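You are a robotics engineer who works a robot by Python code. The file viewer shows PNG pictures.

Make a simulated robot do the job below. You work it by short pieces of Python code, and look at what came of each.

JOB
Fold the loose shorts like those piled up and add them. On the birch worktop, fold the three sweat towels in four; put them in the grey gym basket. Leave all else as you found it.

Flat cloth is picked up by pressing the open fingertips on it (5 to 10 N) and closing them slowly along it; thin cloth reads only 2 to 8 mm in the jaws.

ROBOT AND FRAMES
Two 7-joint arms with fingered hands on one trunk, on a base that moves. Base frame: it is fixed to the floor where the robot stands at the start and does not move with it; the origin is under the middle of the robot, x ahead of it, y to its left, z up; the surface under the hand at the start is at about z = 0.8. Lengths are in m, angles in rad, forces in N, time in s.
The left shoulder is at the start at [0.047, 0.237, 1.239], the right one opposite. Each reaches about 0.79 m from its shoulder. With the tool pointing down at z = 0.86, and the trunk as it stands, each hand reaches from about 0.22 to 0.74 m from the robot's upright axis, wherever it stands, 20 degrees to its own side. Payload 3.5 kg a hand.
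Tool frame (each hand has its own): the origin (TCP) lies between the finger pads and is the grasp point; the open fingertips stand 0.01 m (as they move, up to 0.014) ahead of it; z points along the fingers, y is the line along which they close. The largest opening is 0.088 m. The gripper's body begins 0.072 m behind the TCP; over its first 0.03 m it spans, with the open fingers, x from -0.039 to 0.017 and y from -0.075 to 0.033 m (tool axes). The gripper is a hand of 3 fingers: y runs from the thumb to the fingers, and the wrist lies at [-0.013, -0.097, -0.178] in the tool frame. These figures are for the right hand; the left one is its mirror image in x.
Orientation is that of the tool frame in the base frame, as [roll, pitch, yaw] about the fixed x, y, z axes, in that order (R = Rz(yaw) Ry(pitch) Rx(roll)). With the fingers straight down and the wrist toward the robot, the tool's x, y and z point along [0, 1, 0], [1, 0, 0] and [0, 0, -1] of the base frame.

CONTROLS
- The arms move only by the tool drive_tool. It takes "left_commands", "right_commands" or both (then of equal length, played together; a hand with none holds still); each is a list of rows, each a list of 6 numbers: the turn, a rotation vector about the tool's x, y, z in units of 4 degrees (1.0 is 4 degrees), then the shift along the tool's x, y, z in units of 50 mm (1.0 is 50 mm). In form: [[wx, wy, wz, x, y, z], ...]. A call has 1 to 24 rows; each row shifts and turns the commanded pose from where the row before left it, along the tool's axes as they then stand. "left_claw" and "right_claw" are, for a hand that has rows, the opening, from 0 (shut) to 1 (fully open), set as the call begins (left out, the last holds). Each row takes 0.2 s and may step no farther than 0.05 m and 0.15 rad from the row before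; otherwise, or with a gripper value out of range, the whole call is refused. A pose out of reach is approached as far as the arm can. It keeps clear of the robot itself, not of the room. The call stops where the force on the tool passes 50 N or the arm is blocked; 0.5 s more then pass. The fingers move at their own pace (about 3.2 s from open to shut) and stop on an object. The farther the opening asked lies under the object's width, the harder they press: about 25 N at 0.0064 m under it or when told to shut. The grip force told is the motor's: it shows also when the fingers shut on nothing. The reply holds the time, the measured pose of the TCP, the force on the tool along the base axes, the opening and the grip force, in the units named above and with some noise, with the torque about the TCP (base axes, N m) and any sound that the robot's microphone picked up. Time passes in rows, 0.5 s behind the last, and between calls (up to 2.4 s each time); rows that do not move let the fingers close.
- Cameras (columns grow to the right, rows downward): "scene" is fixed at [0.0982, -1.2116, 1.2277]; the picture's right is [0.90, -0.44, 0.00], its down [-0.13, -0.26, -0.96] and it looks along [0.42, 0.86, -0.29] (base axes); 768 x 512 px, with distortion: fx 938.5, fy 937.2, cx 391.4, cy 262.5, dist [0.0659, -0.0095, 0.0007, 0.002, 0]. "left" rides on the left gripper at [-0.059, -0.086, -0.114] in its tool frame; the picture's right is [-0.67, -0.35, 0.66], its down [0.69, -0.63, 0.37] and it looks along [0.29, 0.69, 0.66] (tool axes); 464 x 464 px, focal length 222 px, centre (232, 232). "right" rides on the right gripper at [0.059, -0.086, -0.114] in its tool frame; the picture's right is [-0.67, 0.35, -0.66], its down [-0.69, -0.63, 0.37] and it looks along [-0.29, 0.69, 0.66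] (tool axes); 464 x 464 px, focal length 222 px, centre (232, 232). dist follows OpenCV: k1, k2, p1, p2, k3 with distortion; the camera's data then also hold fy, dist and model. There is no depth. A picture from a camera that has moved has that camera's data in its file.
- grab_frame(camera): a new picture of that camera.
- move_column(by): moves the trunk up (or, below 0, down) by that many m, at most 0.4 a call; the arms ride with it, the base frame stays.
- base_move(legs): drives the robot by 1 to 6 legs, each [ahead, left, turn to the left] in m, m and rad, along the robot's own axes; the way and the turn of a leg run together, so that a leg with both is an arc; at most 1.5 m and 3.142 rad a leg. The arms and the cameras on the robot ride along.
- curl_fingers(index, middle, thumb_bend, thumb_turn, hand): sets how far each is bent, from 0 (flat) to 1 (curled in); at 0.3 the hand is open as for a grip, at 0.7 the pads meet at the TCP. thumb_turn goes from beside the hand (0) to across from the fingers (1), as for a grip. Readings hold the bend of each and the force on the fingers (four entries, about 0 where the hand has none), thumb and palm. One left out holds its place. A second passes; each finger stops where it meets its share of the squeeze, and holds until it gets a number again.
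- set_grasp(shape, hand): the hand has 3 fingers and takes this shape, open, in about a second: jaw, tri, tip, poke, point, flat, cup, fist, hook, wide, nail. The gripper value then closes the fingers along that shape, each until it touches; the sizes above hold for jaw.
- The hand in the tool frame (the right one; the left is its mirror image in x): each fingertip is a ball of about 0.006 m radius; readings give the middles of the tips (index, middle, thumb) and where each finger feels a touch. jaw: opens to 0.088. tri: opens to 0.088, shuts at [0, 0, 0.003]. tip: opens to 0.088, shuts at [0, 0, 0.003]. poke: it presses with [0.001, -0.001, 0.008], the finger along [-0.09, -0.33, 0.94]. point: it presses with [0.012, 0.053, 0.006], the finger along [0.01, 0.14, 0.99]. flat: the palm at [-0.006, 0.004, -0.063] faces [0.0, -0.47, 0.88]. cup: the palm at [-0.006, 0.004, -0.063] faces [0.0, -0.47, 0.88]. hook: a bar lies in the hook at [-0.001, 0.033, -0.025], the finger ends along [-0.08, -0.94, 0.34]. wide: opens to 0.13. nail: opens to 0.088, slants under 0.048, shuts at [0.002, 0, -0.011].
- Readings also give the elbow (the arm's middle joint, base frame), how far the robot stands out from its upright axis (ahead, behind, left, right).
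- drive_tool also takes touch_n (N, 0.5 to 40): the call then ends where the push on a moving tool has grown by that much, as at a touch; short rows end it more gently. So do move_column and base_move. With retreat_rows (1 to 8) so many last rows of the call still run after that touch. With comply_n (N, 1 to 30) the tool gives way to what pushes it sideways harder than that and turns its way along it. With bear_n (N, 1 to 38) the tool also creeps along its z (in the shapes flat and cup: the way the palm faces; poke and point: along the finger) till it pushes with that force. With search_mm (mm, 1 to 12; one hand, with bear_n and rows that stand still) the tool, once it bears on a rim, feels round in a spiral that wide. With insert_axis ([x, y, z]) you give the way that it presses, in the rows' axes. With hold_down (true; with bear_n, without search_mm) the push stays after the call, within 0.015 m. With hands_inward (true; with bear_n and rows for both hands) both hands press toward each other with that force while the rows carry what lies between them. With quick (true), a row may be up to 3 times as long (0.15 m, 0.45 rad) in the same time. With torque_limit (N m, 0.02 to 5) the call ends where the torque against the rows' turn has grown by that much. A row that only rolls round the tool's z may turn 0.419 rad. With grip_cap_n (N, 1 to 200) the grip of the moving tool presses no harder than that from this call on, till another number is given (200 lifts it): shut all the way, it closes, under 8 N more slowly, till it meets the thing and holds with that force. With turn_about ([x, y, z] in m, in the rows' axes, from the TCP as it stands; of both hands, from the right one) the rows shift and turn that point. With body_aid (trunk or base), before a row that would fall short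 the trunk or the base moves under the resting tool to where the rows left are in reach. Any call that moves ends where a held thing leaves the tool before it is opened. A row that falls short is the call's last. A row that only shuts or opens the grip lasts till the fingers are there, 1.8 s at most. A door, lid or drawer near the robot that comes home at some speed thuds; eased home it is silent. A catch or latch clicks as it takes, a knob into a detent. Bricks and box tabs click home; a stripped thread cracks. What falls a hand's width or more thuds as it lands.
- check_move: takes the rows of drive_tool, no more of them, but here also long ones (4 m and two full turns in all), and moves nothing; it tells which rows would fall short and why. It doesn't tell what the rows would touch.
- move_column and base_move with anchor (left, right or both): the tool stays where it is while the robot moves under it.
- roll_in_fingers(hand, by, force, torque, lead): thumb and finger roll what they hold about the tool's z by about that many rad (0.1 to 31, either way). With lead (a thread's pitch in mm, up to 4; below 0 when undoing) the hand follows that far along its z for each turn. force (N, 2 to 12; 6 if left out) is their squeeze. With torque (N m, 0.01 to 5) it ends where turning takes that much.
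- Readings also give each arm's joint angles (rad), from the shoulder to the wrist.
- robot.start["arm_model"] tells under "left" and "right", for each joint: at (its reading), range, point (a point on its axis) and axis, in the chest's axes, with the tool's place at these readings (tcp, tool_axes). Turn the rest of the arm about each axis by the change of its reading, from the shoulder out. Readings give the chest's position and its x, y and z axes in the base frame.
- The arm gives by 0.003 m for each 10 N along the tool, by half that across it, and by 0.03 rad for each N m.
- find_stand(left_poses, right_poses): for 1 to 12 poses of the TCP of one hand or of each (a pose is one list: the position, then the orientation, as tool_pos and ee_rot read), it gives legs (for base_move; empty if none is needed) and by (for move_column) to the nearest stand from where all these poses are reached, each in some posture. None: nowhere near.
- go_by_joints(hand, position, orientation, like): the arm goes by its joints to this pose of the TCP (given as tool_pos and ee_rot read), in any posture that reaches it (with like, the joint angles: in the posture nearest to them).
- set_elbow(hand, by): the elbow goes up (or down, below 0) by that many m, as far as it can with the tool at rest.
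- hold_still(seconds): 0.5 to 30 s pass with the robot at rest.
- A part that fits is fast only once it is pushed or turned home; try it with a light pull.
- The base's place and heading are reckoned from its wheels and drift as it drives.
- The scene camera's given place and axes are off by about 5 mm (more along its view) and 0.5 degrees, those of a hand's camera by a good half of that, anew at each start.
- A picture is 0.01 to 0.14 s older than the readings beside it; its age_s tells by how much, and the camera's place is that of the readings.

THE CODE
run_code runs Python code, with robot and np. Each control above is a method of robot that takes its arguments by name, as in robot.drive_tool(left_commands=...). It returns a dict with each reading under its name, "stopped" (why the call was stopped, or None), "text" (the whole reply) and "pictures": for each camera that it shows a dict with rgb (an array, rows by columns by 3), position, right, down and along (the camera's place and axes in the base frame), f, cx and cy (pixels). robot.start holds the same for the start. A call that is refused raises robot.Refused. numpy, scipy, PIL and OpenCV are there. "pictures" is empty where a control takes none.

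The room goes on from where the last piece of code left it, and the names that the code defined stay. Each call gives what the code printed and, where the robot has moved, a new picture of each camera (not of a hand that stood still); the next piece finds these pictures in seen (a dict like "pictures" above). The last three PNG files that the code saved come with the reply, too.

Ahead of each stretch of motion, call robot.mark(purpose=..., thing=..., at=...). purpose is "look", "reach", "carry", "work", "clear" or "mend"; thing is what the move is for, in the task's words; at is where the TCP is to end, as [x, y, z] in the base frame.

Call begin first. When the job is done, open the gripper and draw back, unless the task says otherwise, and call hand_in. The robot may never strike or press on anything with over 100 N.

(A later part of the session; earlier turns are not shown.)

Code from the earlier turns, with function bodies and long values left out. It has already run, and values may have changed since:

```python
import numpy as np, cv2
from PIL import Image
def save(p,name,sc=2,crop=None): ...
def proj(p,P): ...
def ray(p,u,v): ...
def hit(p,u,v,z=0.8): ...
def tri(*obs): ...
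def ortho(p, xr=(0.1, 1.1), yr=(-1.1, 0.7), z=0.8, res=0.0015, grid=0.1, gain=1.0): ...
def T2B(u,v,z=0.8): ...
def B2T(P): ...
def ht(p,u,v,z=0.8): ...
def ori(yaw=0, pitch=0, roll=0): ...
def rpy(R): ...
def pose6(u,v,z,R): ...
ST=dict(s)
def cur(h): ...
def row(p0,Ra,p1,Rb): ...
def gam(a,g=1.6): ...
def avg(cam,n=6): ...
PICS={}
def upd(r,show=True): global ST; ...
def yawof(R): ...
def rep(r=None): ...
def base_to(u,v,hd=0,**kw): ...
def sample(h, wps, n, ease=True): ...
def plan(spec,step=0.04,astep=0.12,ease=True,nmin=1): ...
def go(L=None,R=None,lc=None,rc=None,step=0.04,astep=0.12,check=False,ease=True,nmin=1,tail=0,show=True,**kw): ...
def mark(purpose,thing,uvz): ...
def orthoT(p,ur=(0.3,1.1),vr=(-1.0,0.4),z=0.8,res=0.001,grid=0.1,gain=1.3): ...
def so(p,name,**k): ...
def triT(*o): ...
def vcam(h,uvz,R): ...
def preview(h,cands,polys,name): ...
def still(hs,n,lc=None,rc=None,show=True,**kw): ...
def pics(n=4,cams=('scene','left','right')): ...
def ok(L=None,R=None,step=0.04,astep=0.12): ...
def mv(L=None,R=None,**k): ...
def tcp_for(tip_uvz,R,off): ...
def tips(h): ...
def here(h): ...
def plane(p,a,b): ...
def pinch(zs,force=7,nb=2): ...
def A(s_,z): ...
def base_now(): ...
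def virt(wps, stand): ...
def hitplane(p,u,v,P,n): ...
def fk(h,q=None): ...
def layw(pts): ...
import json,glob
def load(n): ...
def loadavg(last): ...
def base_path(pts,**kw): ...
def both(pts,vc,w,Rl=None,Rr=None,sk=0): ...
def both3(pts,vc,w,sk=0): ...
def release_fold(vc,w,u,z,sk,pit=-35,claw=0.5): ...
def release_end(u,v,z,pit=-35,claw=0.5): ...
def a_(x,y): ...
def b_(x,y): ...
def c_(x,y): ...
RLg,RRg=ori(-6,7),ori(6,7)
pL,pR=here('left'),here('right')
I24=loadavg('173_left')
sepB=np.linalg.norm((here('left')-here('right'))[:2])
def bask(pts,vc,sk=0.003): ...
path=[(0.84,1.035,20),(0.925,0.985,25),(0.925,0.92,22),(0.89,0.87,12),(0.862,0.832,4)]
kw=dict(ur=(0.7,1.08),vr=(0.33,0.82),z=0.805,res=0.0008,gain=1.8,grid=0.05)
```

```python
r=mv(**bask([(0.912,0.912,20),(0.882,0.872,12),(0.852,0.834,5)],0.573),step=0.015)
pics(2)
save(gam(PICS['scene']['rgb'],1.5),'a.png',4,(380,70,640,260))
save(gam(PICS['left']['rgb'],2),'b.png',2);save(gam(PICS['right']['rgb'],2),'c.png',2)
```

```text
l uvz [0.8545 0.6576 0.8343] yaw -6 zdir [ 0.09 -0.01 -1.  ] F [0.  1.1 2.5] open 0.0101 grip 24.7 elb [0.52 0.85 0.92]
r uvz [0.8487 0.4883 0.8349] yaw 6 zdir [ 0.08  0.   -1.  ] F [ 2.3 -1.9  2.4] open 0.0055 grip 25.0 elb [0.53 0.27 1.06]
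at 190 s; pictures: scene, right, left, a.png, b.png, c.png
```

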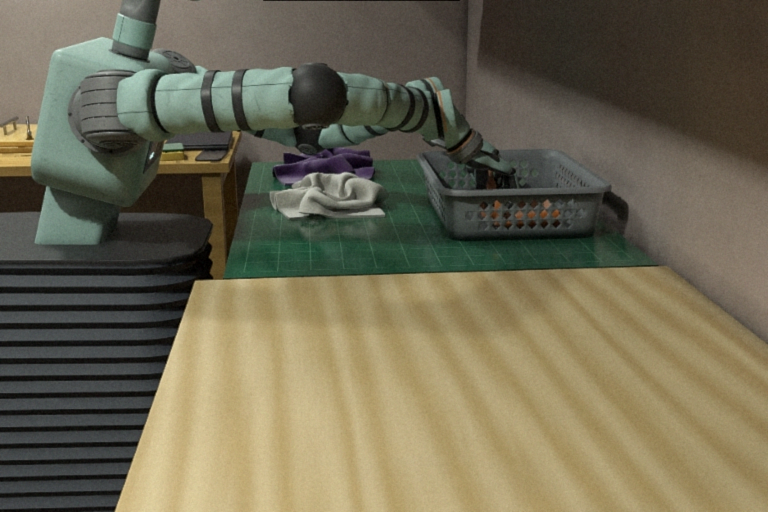

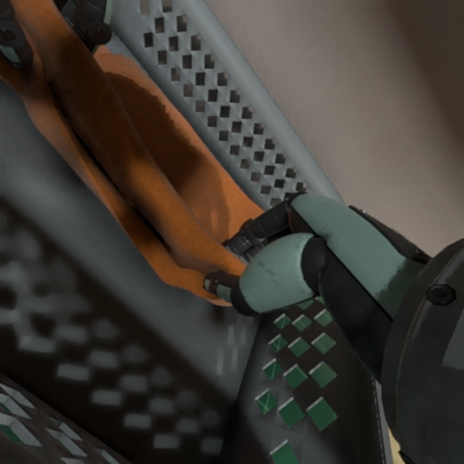

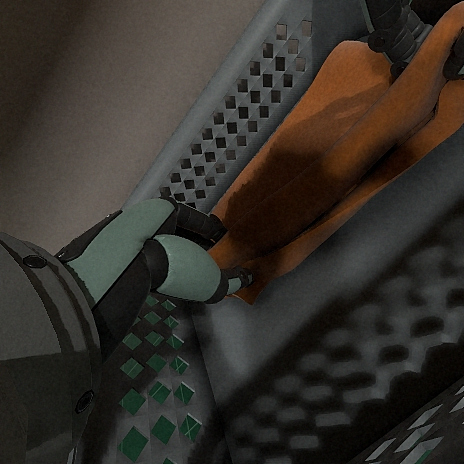

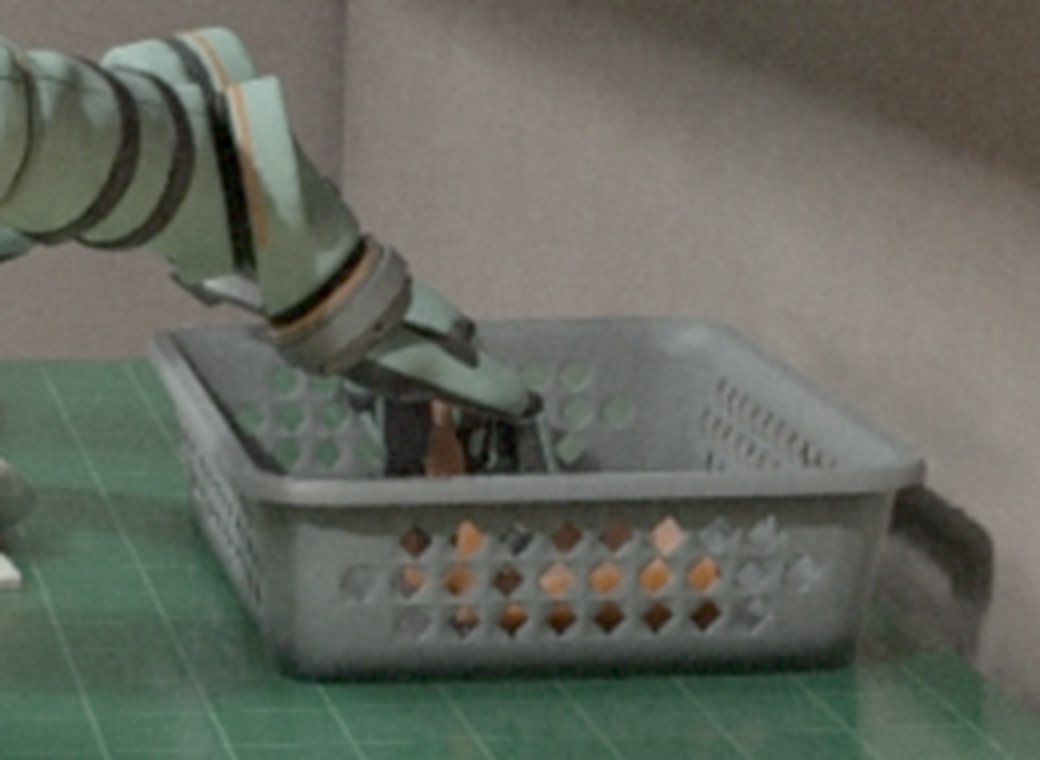

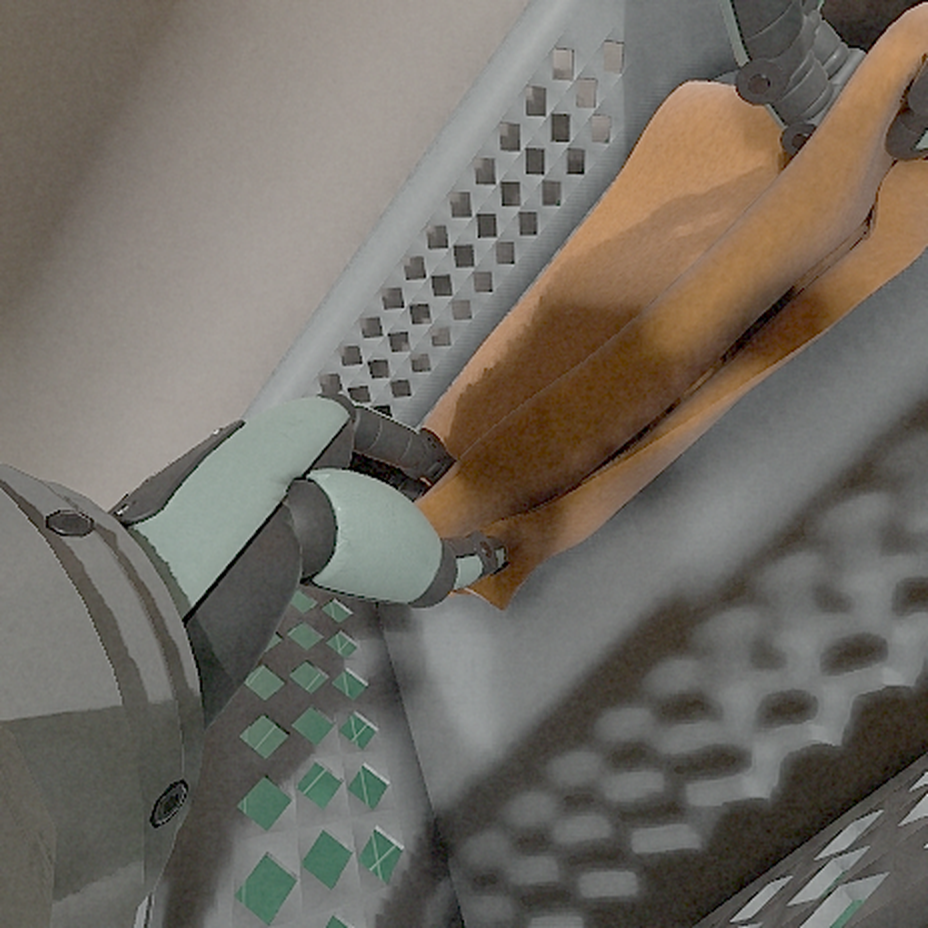

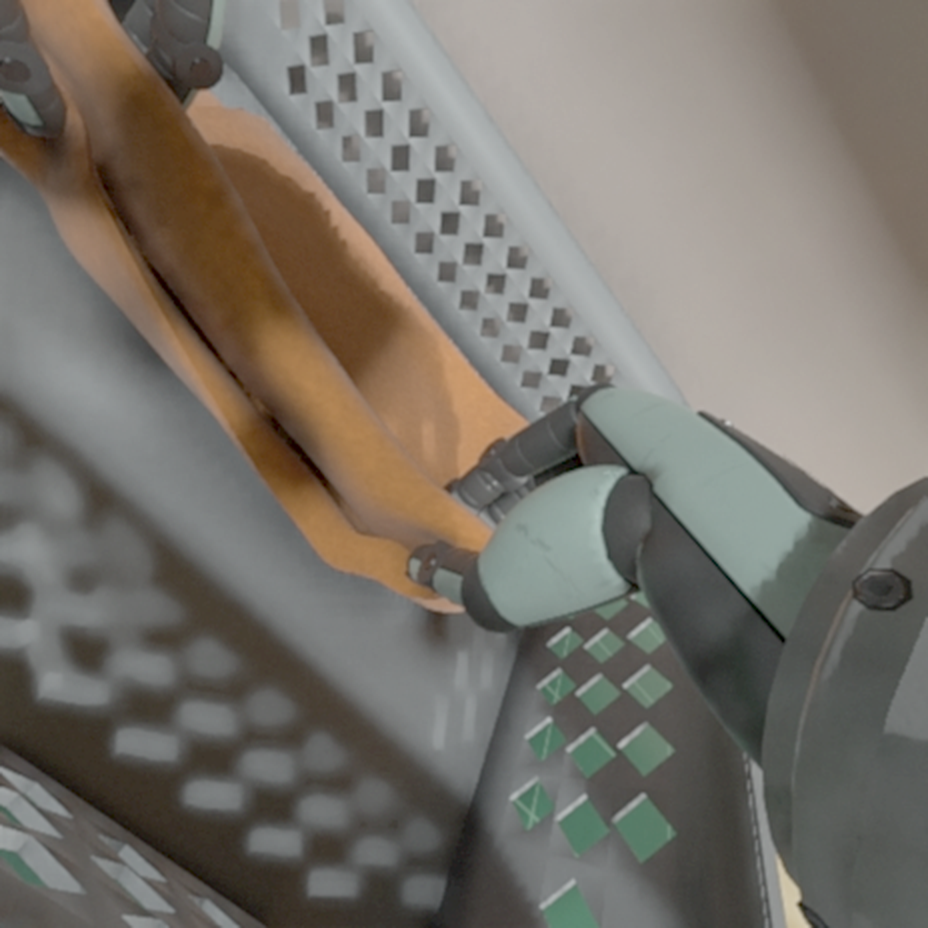

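```python
mark('clear','folded orange towel',(0.80,0.49,0.97))
r=mv(**bask([(0.848,0.834,5),(0.846,0.84,4)],0.573),step=0.0015,ease=False,lc=0.65,rc=0.65,show=False)
r=mv(**bask([(0.846,0.89,3),(0.83,0.95,0),(0.79,0.975,0)],0.573),step=0.03)
pics(3)
kw=dict(ur=(0.7,1.08),vr=(0.33,0.82),z=0.82,res=0.0008,gain=1.8,grid=0.05)
Image.fromarray(np.hstack([orthoT(PICS['left'],**kw),orthoT(PICS['right'],**kw)])).save('b.png')
```

```text
l uvz [0.7933 0.6585 0.9755] yaw -6 zdir [-0.   -0.01 -1.  ] F [0.2 1.2 0.3] open 0.0569 grip 0.1 elb [0.54 0.85 0.98]
r uvz [0.7864 0.4881 0.9749] yaw 6 zdir [ 0.01 -0.   -1.  ] F [ 1.3 -1.4  1.8] open 0.0557 grip 0.1 elb [0.5  0.24 1.15]
at 194 s; pictures: scene, right, left, b.png
```

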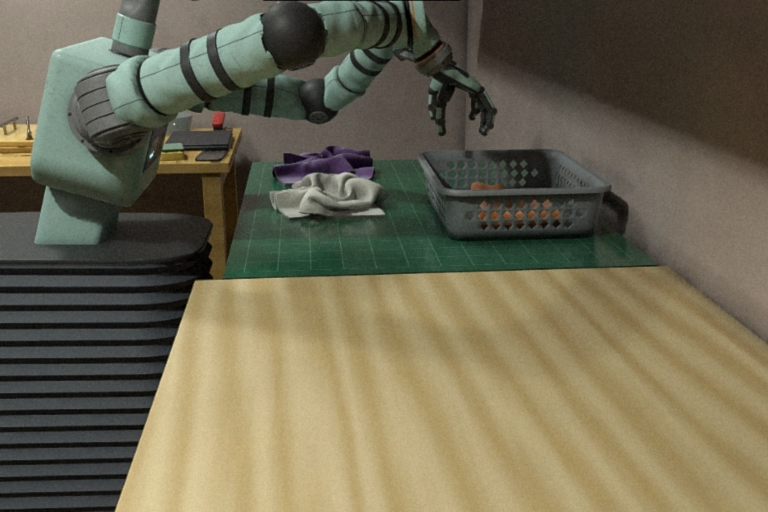

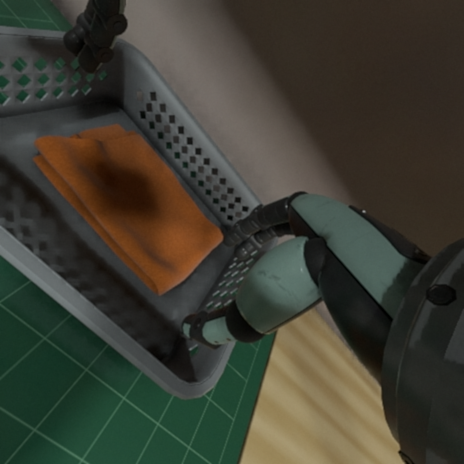

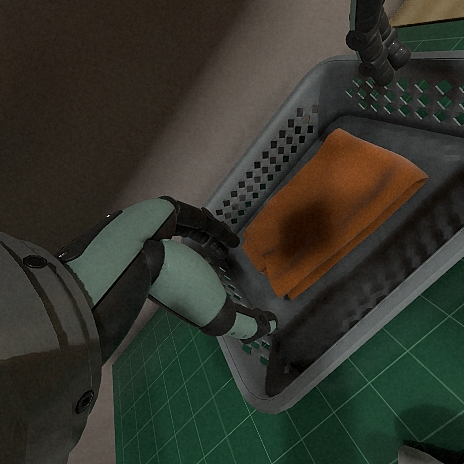

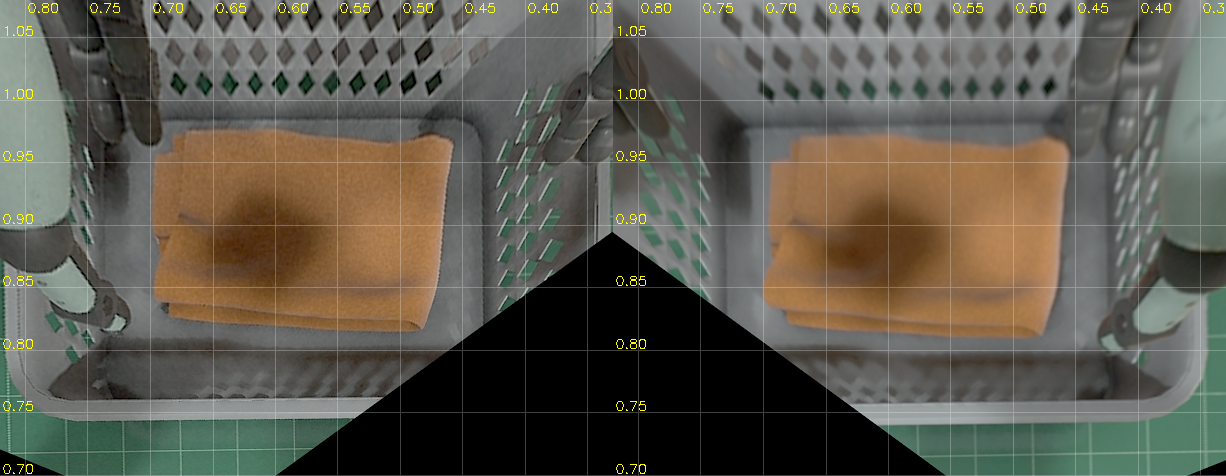

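```python
def find(cam,uvz,tol=0.02):
    out=[]
    for f in sorted(glob.glob('pics/*_%s.json'%cam),key=lambda f:int(f[5:].split('_')[0])):
        j=json.load(open(f))
        if np.linalg.norm(B2T(j['position'])-uvz)<tol: out.append(f[5:-5])
    j=load(out[-1]); j['rgb']=np.mean([load(n)['rgb'] for n in out[-3:]],0).round().astype(np.uint8); return j
G1=find('left',(0.464,0.416,1.171));G2=find('left',(0.483,0.411,1.234))
kw=dict(ur=(0.4,0.76),vr=(0.52,1.15),z=0.803,res=0.0006,gain=1.5,grid=0.05)
so(G1,'a.png',**kw);so(G2,'b.png',**kw)
save(gam(G1['rgb'],1.5),'c.png',6,(170,310,330,464))
```

```text
at 194 s; pictures: a.png, b.png, c.png
```

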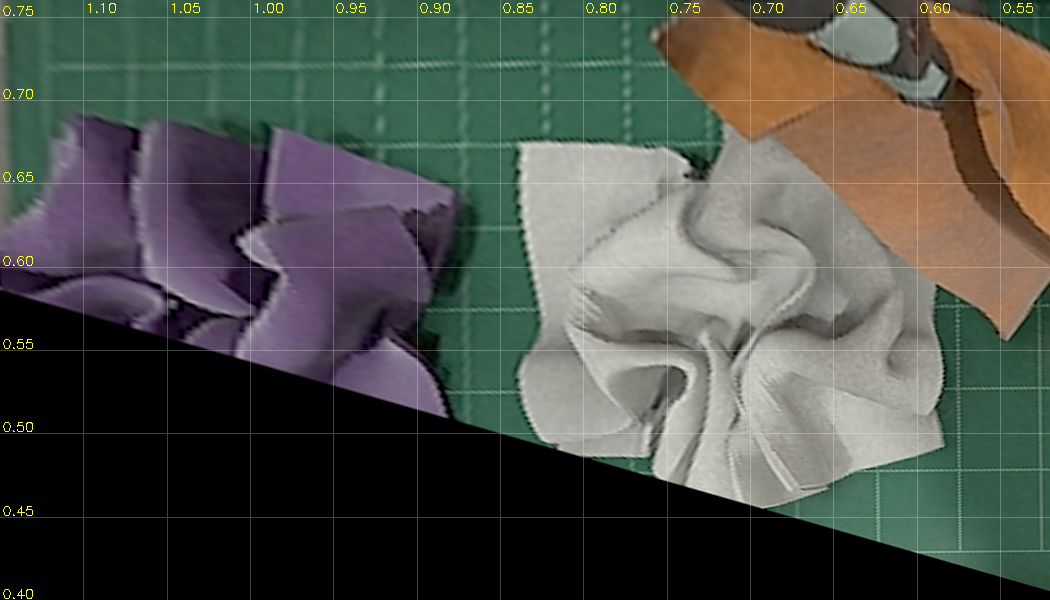

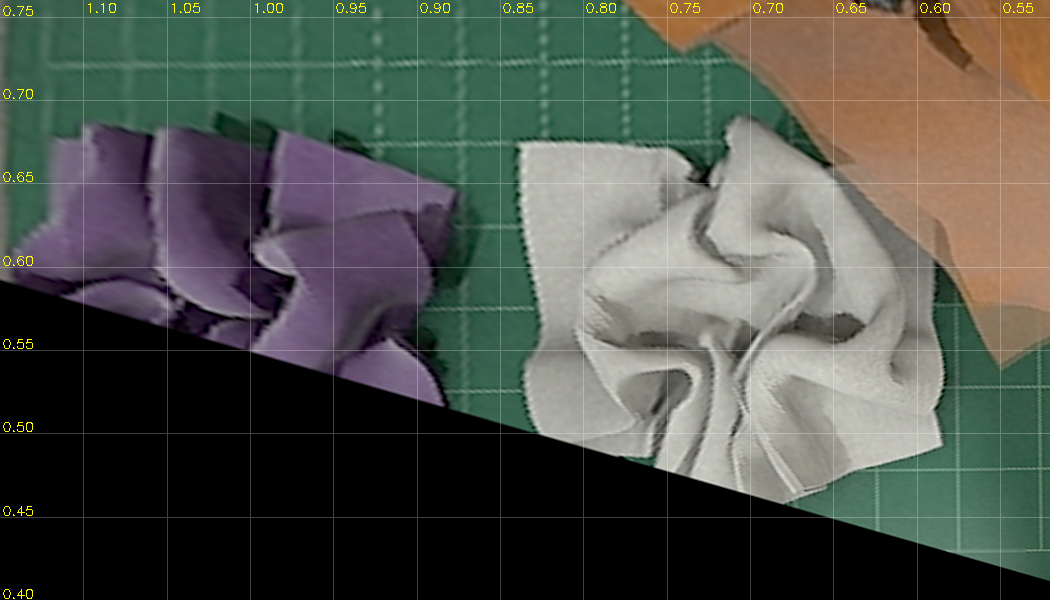

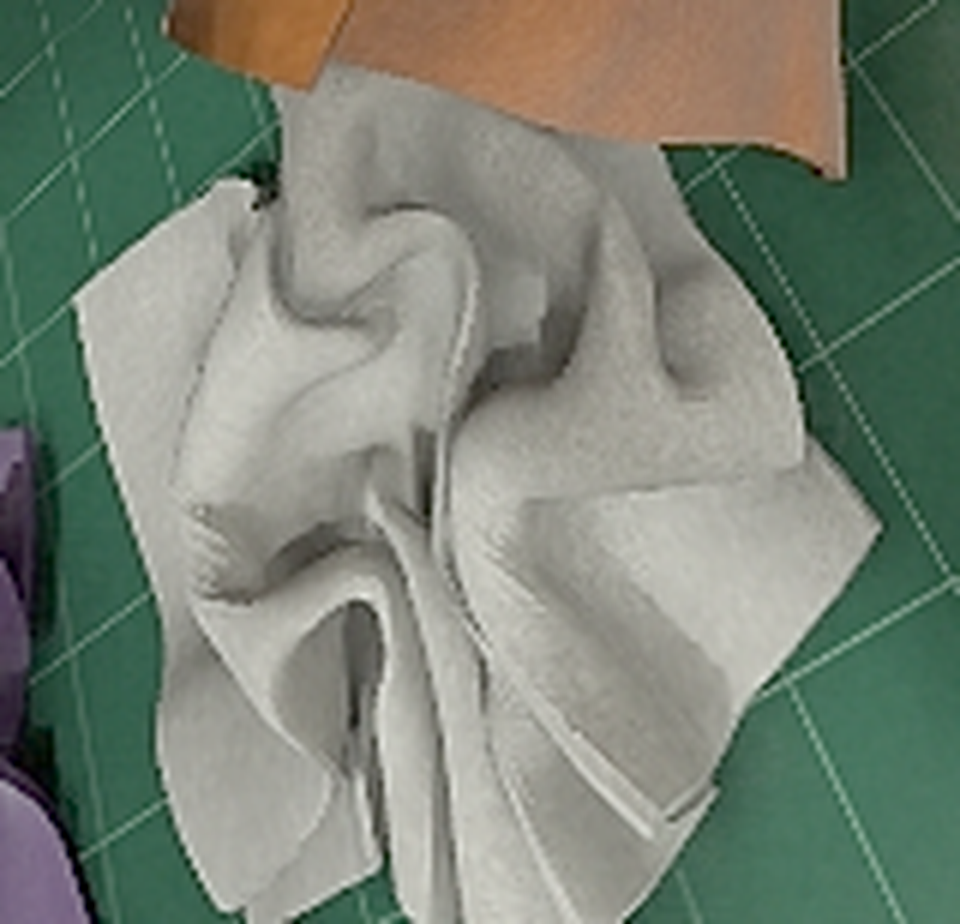

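```python
mark('reach','grey sweat towel',(0.645,0.612,0.90))
r=mv(L=[((0.67,0.69,0.955),ori(-6))],R=[((0.665,0.49,0.955),ori(6))],lc=0.45,rc=0.45,show=False)
r=upd(robot.move_column(by=0.09,anchor='both'))
r=base_path([(0.10,0.70,0)])
pics(3); PA=dict(PICS)
kw=dict(ur=(0.48,0.78),vr=(0.52,0.92),z=0.803,res=0.0006,gain=1.4,grid=0.05)
Image.fromarray(np.hstack([orthoT(PICS['left'],**kw),orthoT(PICS['right'],**kw)])).save('b.png')
```

```text
l uvz [0.6694 0.6908 0.955 ] yaw -6 zdir [-0.    0.01 -1.  ] F [1.5 1.2 1.2] open 0.0396 grip 0.1 elb [0.44 0.93 0.99]
r uvz [0.6645 0.4903 0.955 ] yaw 6 zdir [-0.01 -0.   -1.  ] F [ 1.2 -0.5  2.5] open 0.0396 grip 0.1 elb [0.46 0.22 1.23]
l uvz [0.6452 0.8181 0.955 ] yaw -5 zdir [-0. -0. -1.] F [0.1 1.5 1.7] open 0.0396 grip 0.1 elb [0.42 1.05 0.99]
r uvz [0.642  0.6184 0.9563] yaw 6 zdir [-0. -0. -1.] F [ 1.  -1.5  0.7] open 0.0396 grip 0.0 elb [0.44 0.34 1.23]
base [0.098 0.7   0.004]
at 199 s; pictures: scene, right, left, b.png
```

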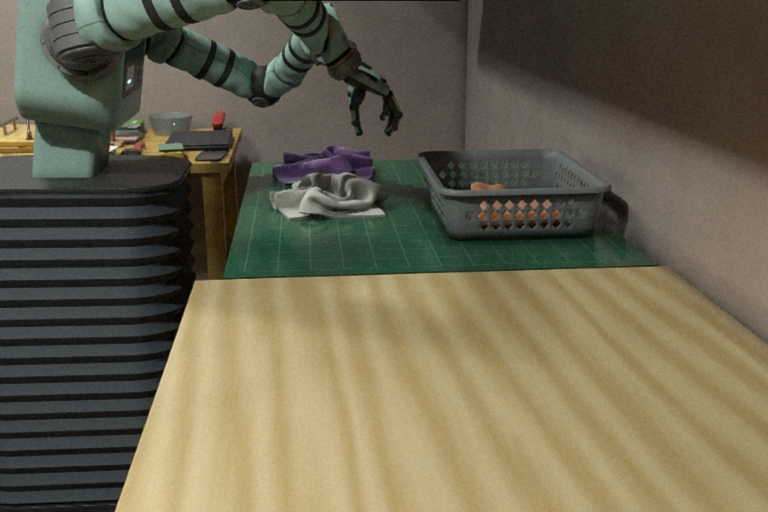

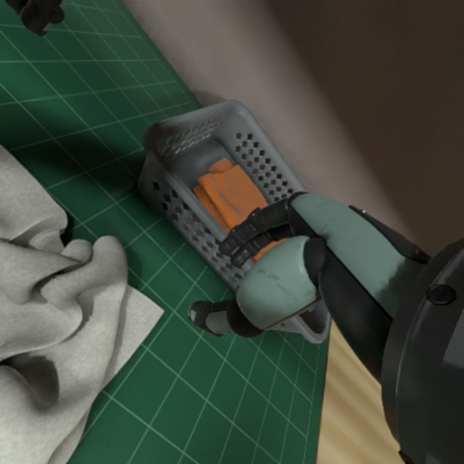

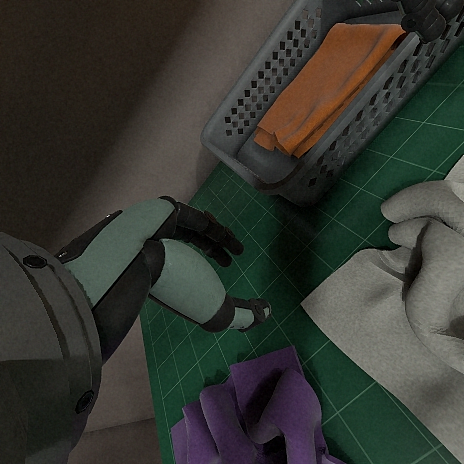

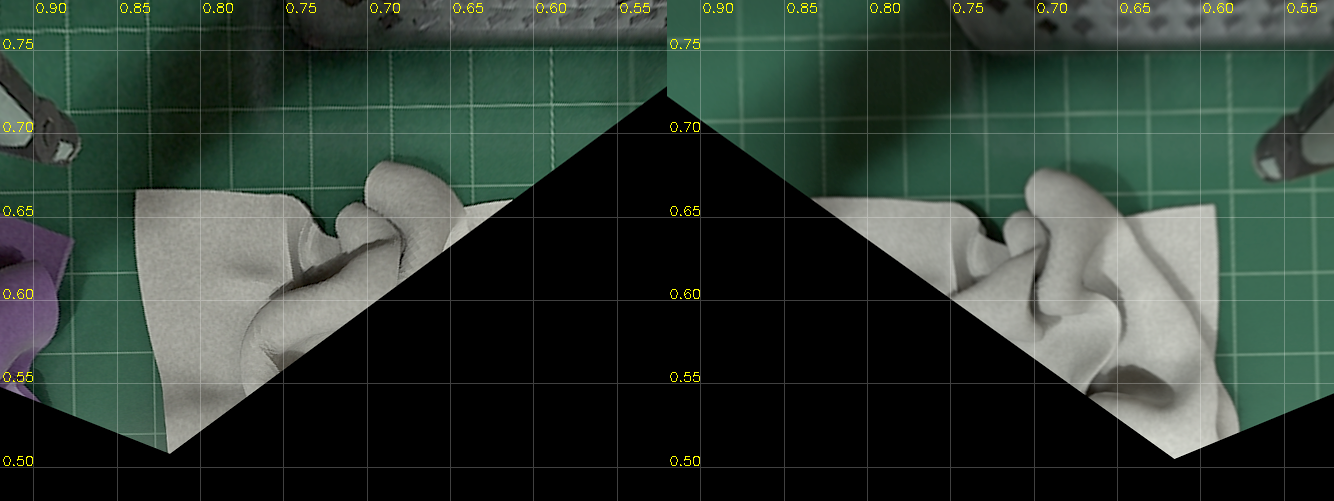

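```python
r=mv(L=[((0.638,0.818,0.835),ori(-4))],R=[((0.631,0.606,0.835),ori(8))],lc=0.42,rc=0.42,step=0.03)
print(tips('left'),tips('right'))
pinch({'left':(0.638,0.818,0.8105),'right':(0.631,0.606,0.8105)})
pics(2)
save(gam(PICS['left']['rgb'],1.9),'b.png',3,(160,160,464,400))
save(gam(PICS['right']['rgb'],1.5),'c.png',3,(0,160,304,400))
print(ST['left_fingertips'],ST['right_fingertips'])
```

```text
l uvz [0.6392 0.8165 0.8353] yaw -4 zdir [-0.  0. -1.] F [-0.2  2.1  1.8] open 0.0367 grip 0.1 elb [0.37 1.06 0.94]
r uvz [0.6322 0.6043 0.8347] yaw 8 zdir [-0. -0. -1.] F [ 2.1 -0.6  2.1] open 0.0374 grip 0.1 elb [0.45 0.34 1.15]
[[0.6627 0.8102 0.832 ]
 [0.6635 0.8233 0.8323]
 [0.6145 0.8182 0.8336]] [[0.6553 0.6125 0.832 ]
 [0.6578 0.5987 0.8314]
 [0.6073 0.6007 0.8329]]
fz [5.0, 6.1] [np.float64(0.8123), np.float64(0.8124)]
l uvz [0.6378 0.8184 0.8115] yaw -4 zdir [ 0.  0. -1.] F [3.  1.  8.2] open 0.0034 grip 25.0 elb [0.37 1.06 0.93]
r uvz [0.6305 0.6066 0.8121] yaw 8 zdir [ 0.  0. -1.] F [ 2.  -1.8  6.7] open 0.0022 grip 25.5 elb [0.46 0.34 1.13]
t 205.6
[[-0.0045, 0.0037, 0.0022], [0.0074, -0.0009, 0.002], [-0.0032, -0.0082, 0.0014]] [[0.0044, -0.0011, 0.0033], [-0.0078, -0.0002, 0.0003], [-0.0004, -0.0124, 0.002]]
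at 206 s; pictures: scene, right, left, b.png, c.png
```

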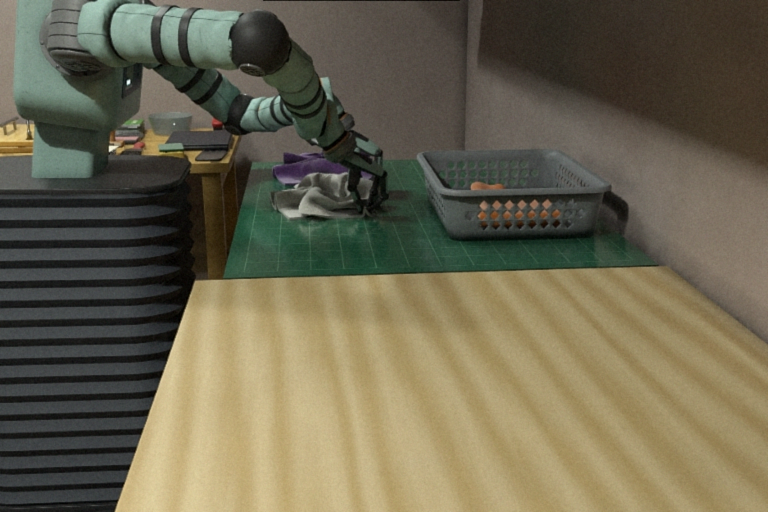

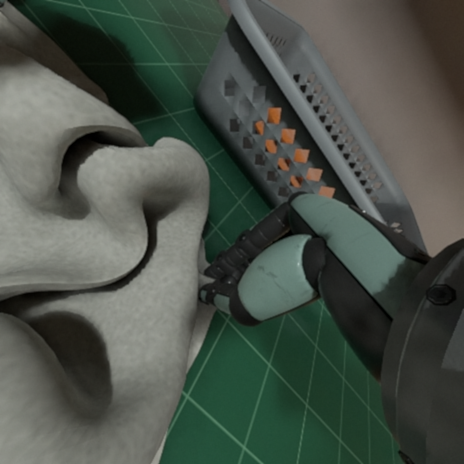

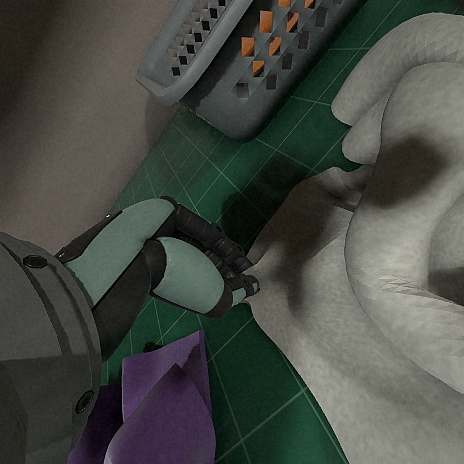

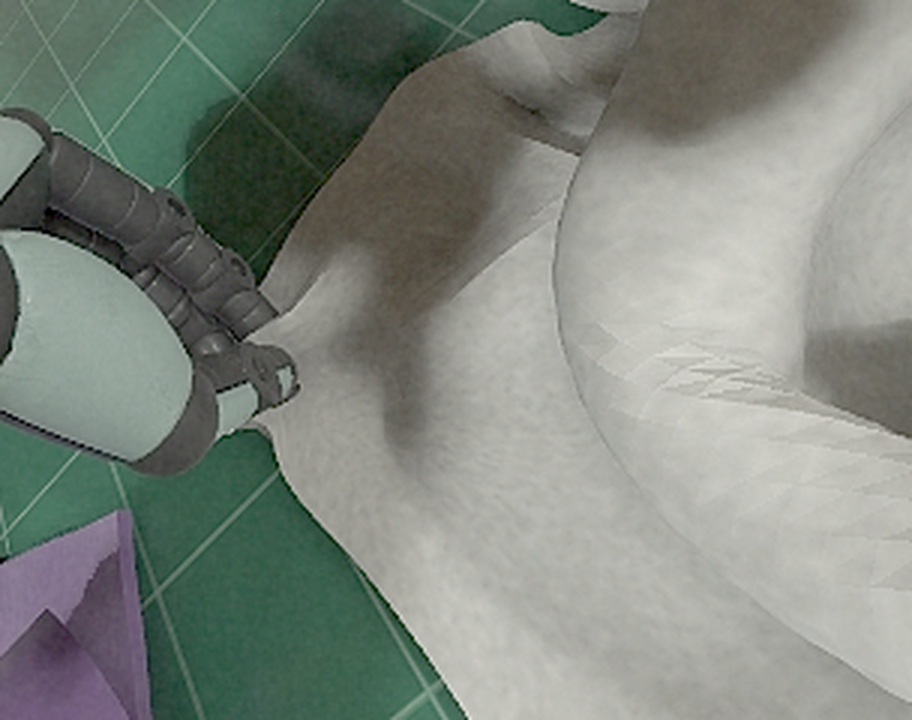

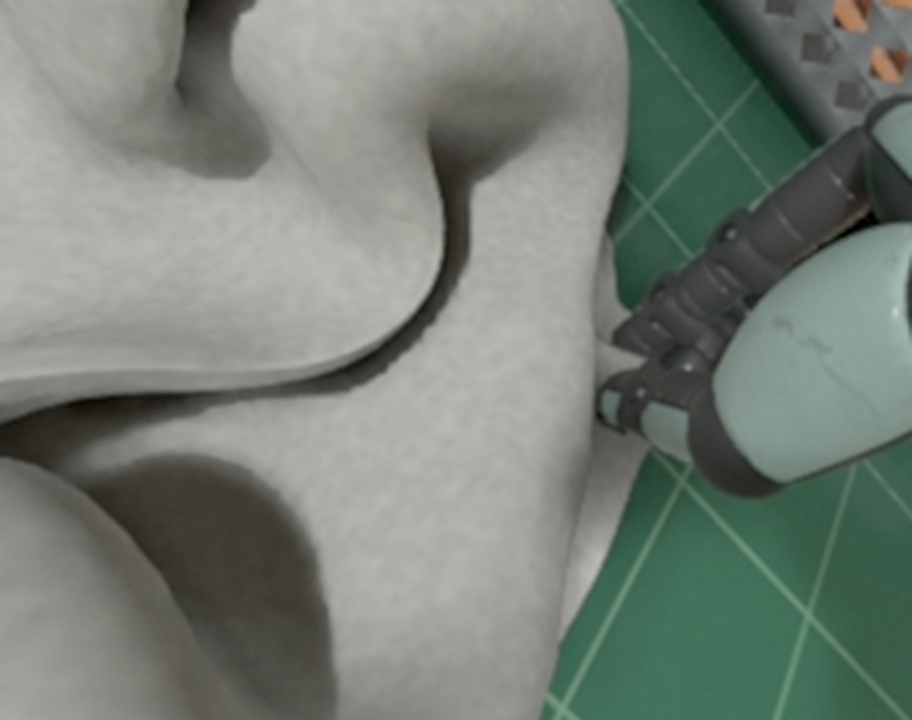

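```python
mark('carry','grey sweat towel',(0.61,0.46,1.10))
r=mv(L=[((0.638,0.818,0.845),ori(-3)),((0.63,0.812,0.96),ori(0)),((0.61,0.80,1.10),ori(0))],R=[((0.635,0.565,0.84),ori(6)),((0.63,0.50,0.96),ori(2)),((0.61,0.46,1.10),ori(0))],step=0.03)
pics(1)
save(gam(PICS['scene']['rgb'],1.4),'b.png',4,(220,10,470,260))
```

```text
l uvz [0.6107 0.7986 1.0978] yaw 0 zdir [-0. -0. -1.] F [0.6 1.6 0.9] open 0.0 grip 25.0 elb [0.46 1.06 1.14]
r uvz [0.6117 0.4585 1.0978] yaw 1 zdir [-0.  0. -1.] F [ 4.  -1.8  1.1] open 0.0 grip 25.0 elb [0.32 0.23 1.28]
at 210 s; pictures: scene, right, left, b.png
```

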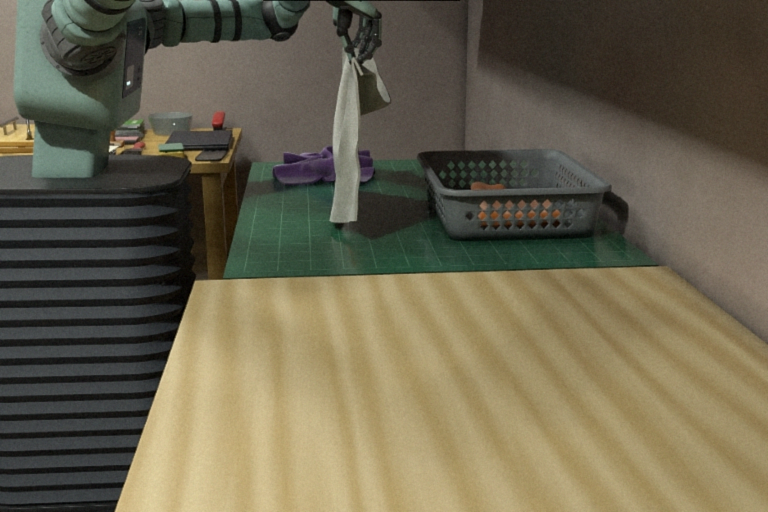

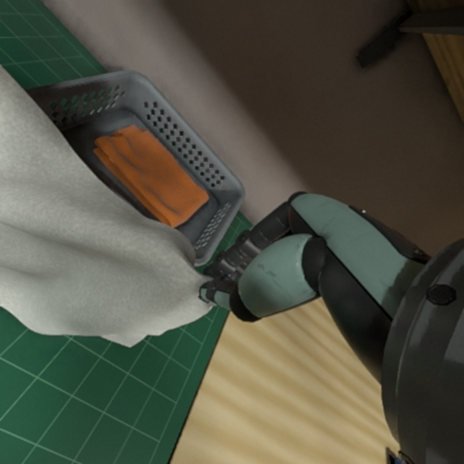

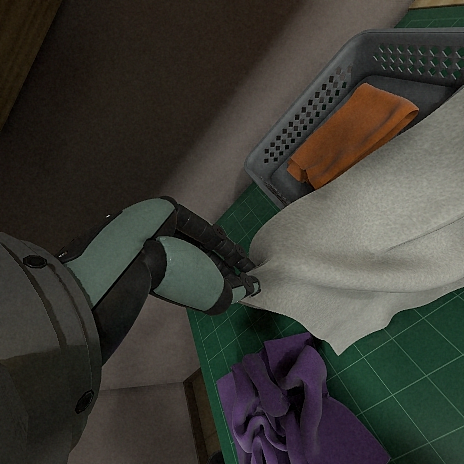

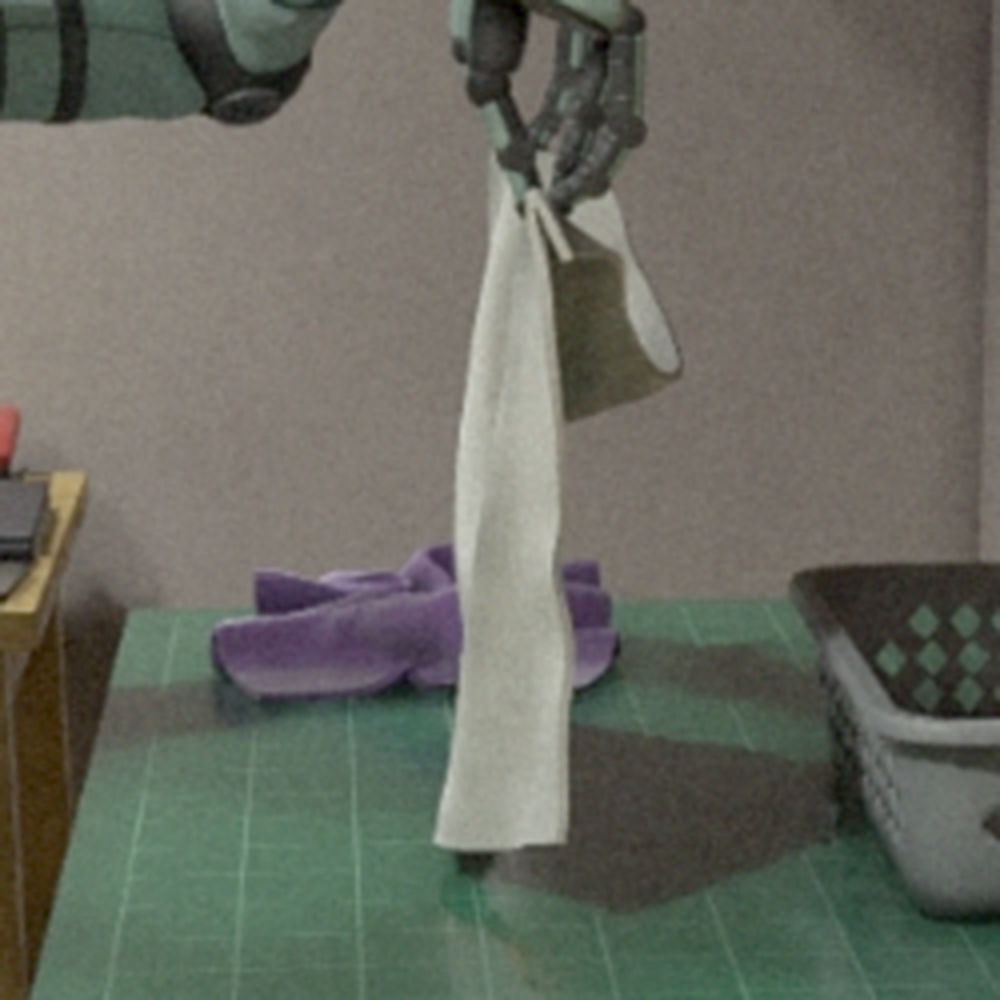

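```python
mark('carry','grey sweat towel',(0.735,-0.22,1.11))
r=base_path([(0.10,0.14,0)])
r=mv(**both3([(0.735,1.108,0)],-0.02,0.402),step=0.025)
pics(1)
save(gam(PICS['scene']['rgb'],1.4),'b.png',2.5,(380,0,640,420))
```

```text
l uvz [0.614  0.2521 1.0978] yaw 0 zdir [-0.  0. -1.] F [0.1 1.3 0.3] open 0.0 grip 25.4 elb [0.46 0.51 1.14]
r uvz [ 0.6138 -0.0877  1.0977] yaw 0 zdir [-0.  0. -1.] F [ 0.1 -0.3 -0.1] open 0.0 grip 24.3 elb [ 0.32 -0.31  1.28]
base [0.097 0.156 0.061]
l uvz [0.7349 0.1808 1.108 ] yaw 0 zdir [-0.  0. -1.] F [1.1 3.3 1.3] open 0.0 grip 25.0 elb [0.48 0.39 1.14]
r uvz [ 0.7353 -0.2208  1.1076] yaw 0 zdir [-0. -0. -1.] F [0.3 0.  0.8] open 0.0 grip 24.8 elb [ 0.36 -0.3   1.25]
at 216 s; pictures: scene, right, left, b.png
```

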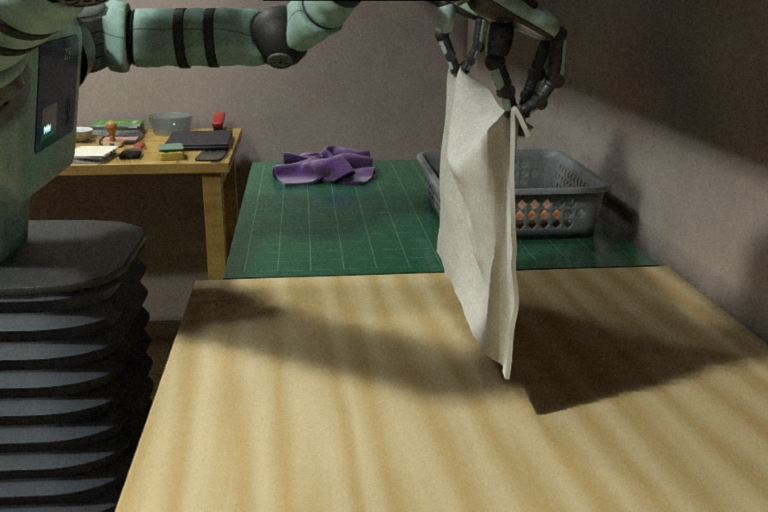

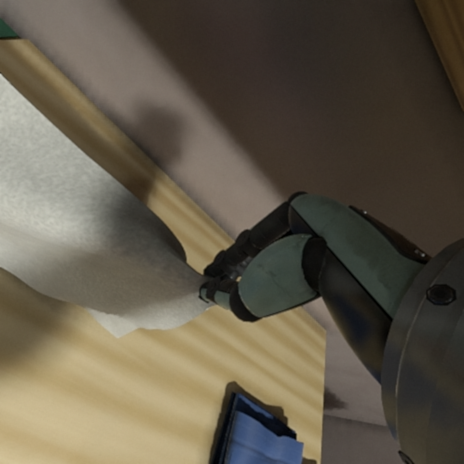

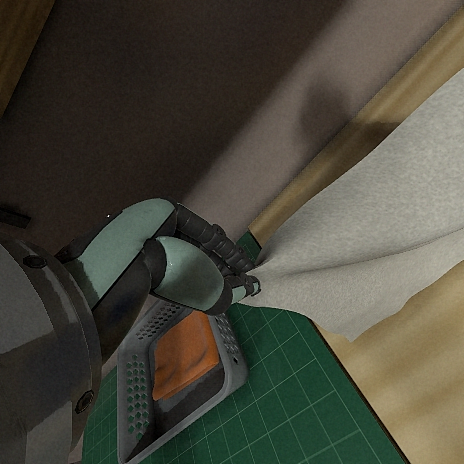

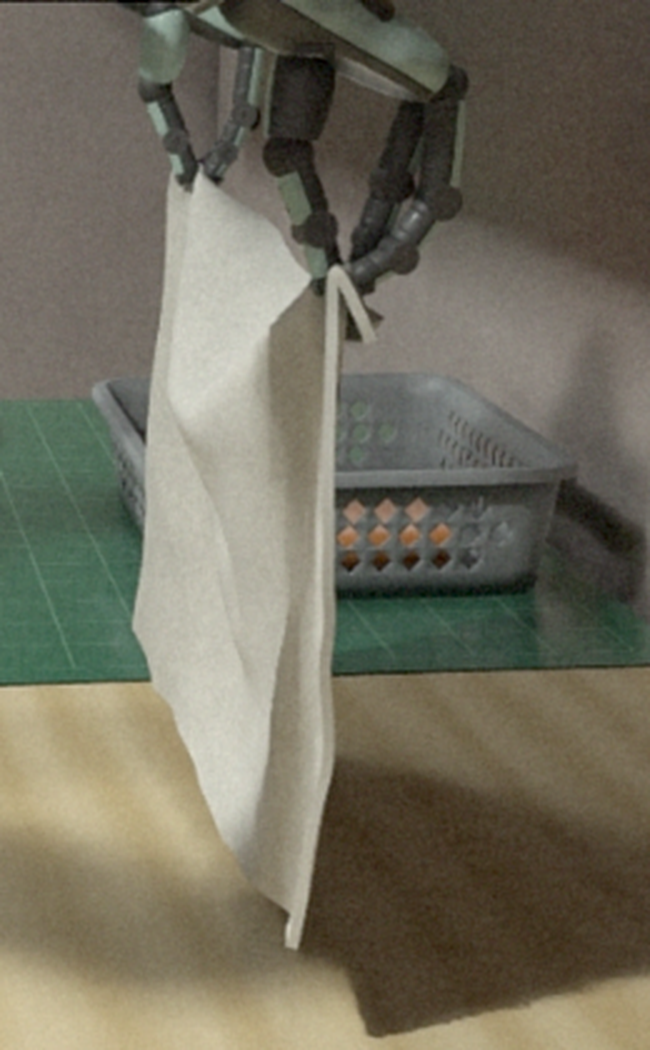

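```python
W=0.413
mark('work','grey sweat towel',(0.50,-0.02-W/2,0.92))
r=mv(**both3([(0.715,1.085,0),(0.68,1.055,0),(0.60,0.99,-4),(0.495,0.92,-10)],-0.02,W),step=0.022)
pics(3)
save(gam(PICS['scene']['rgb'],1.3),'a.png',3,(180,120,560,460))
kw=dict(ur=(0.4,0.85),vr=(-0.32,0.27),z=0.803,res=0.0008,gain=1.4,grid=0.05)
Image.fromarray(np.hstack([orthoT(PICS['left'],**kw),orthoT(PICS['right'],**kw)])).save('b.png')
```

```text
l uvz [0.4943 0.1876 0.9199] yaw 0 zdir [-0.17 -0.   -0.98] F [1.5 0.2 0.5] open 0.0 grip 25.4 elb [0.46 0.48 1.05]
r uvz [ 0.4947 -0.2256  0.92  ] yaw 0 zdir [-0.17  0.   -0.99] F [ 1.8 -1.6  1.7] open 0.0 grip 25.0 elb [ 0.2  -0.37  1.23]
at 220 s; pictures: scene, right, left, a.png, b.png
```

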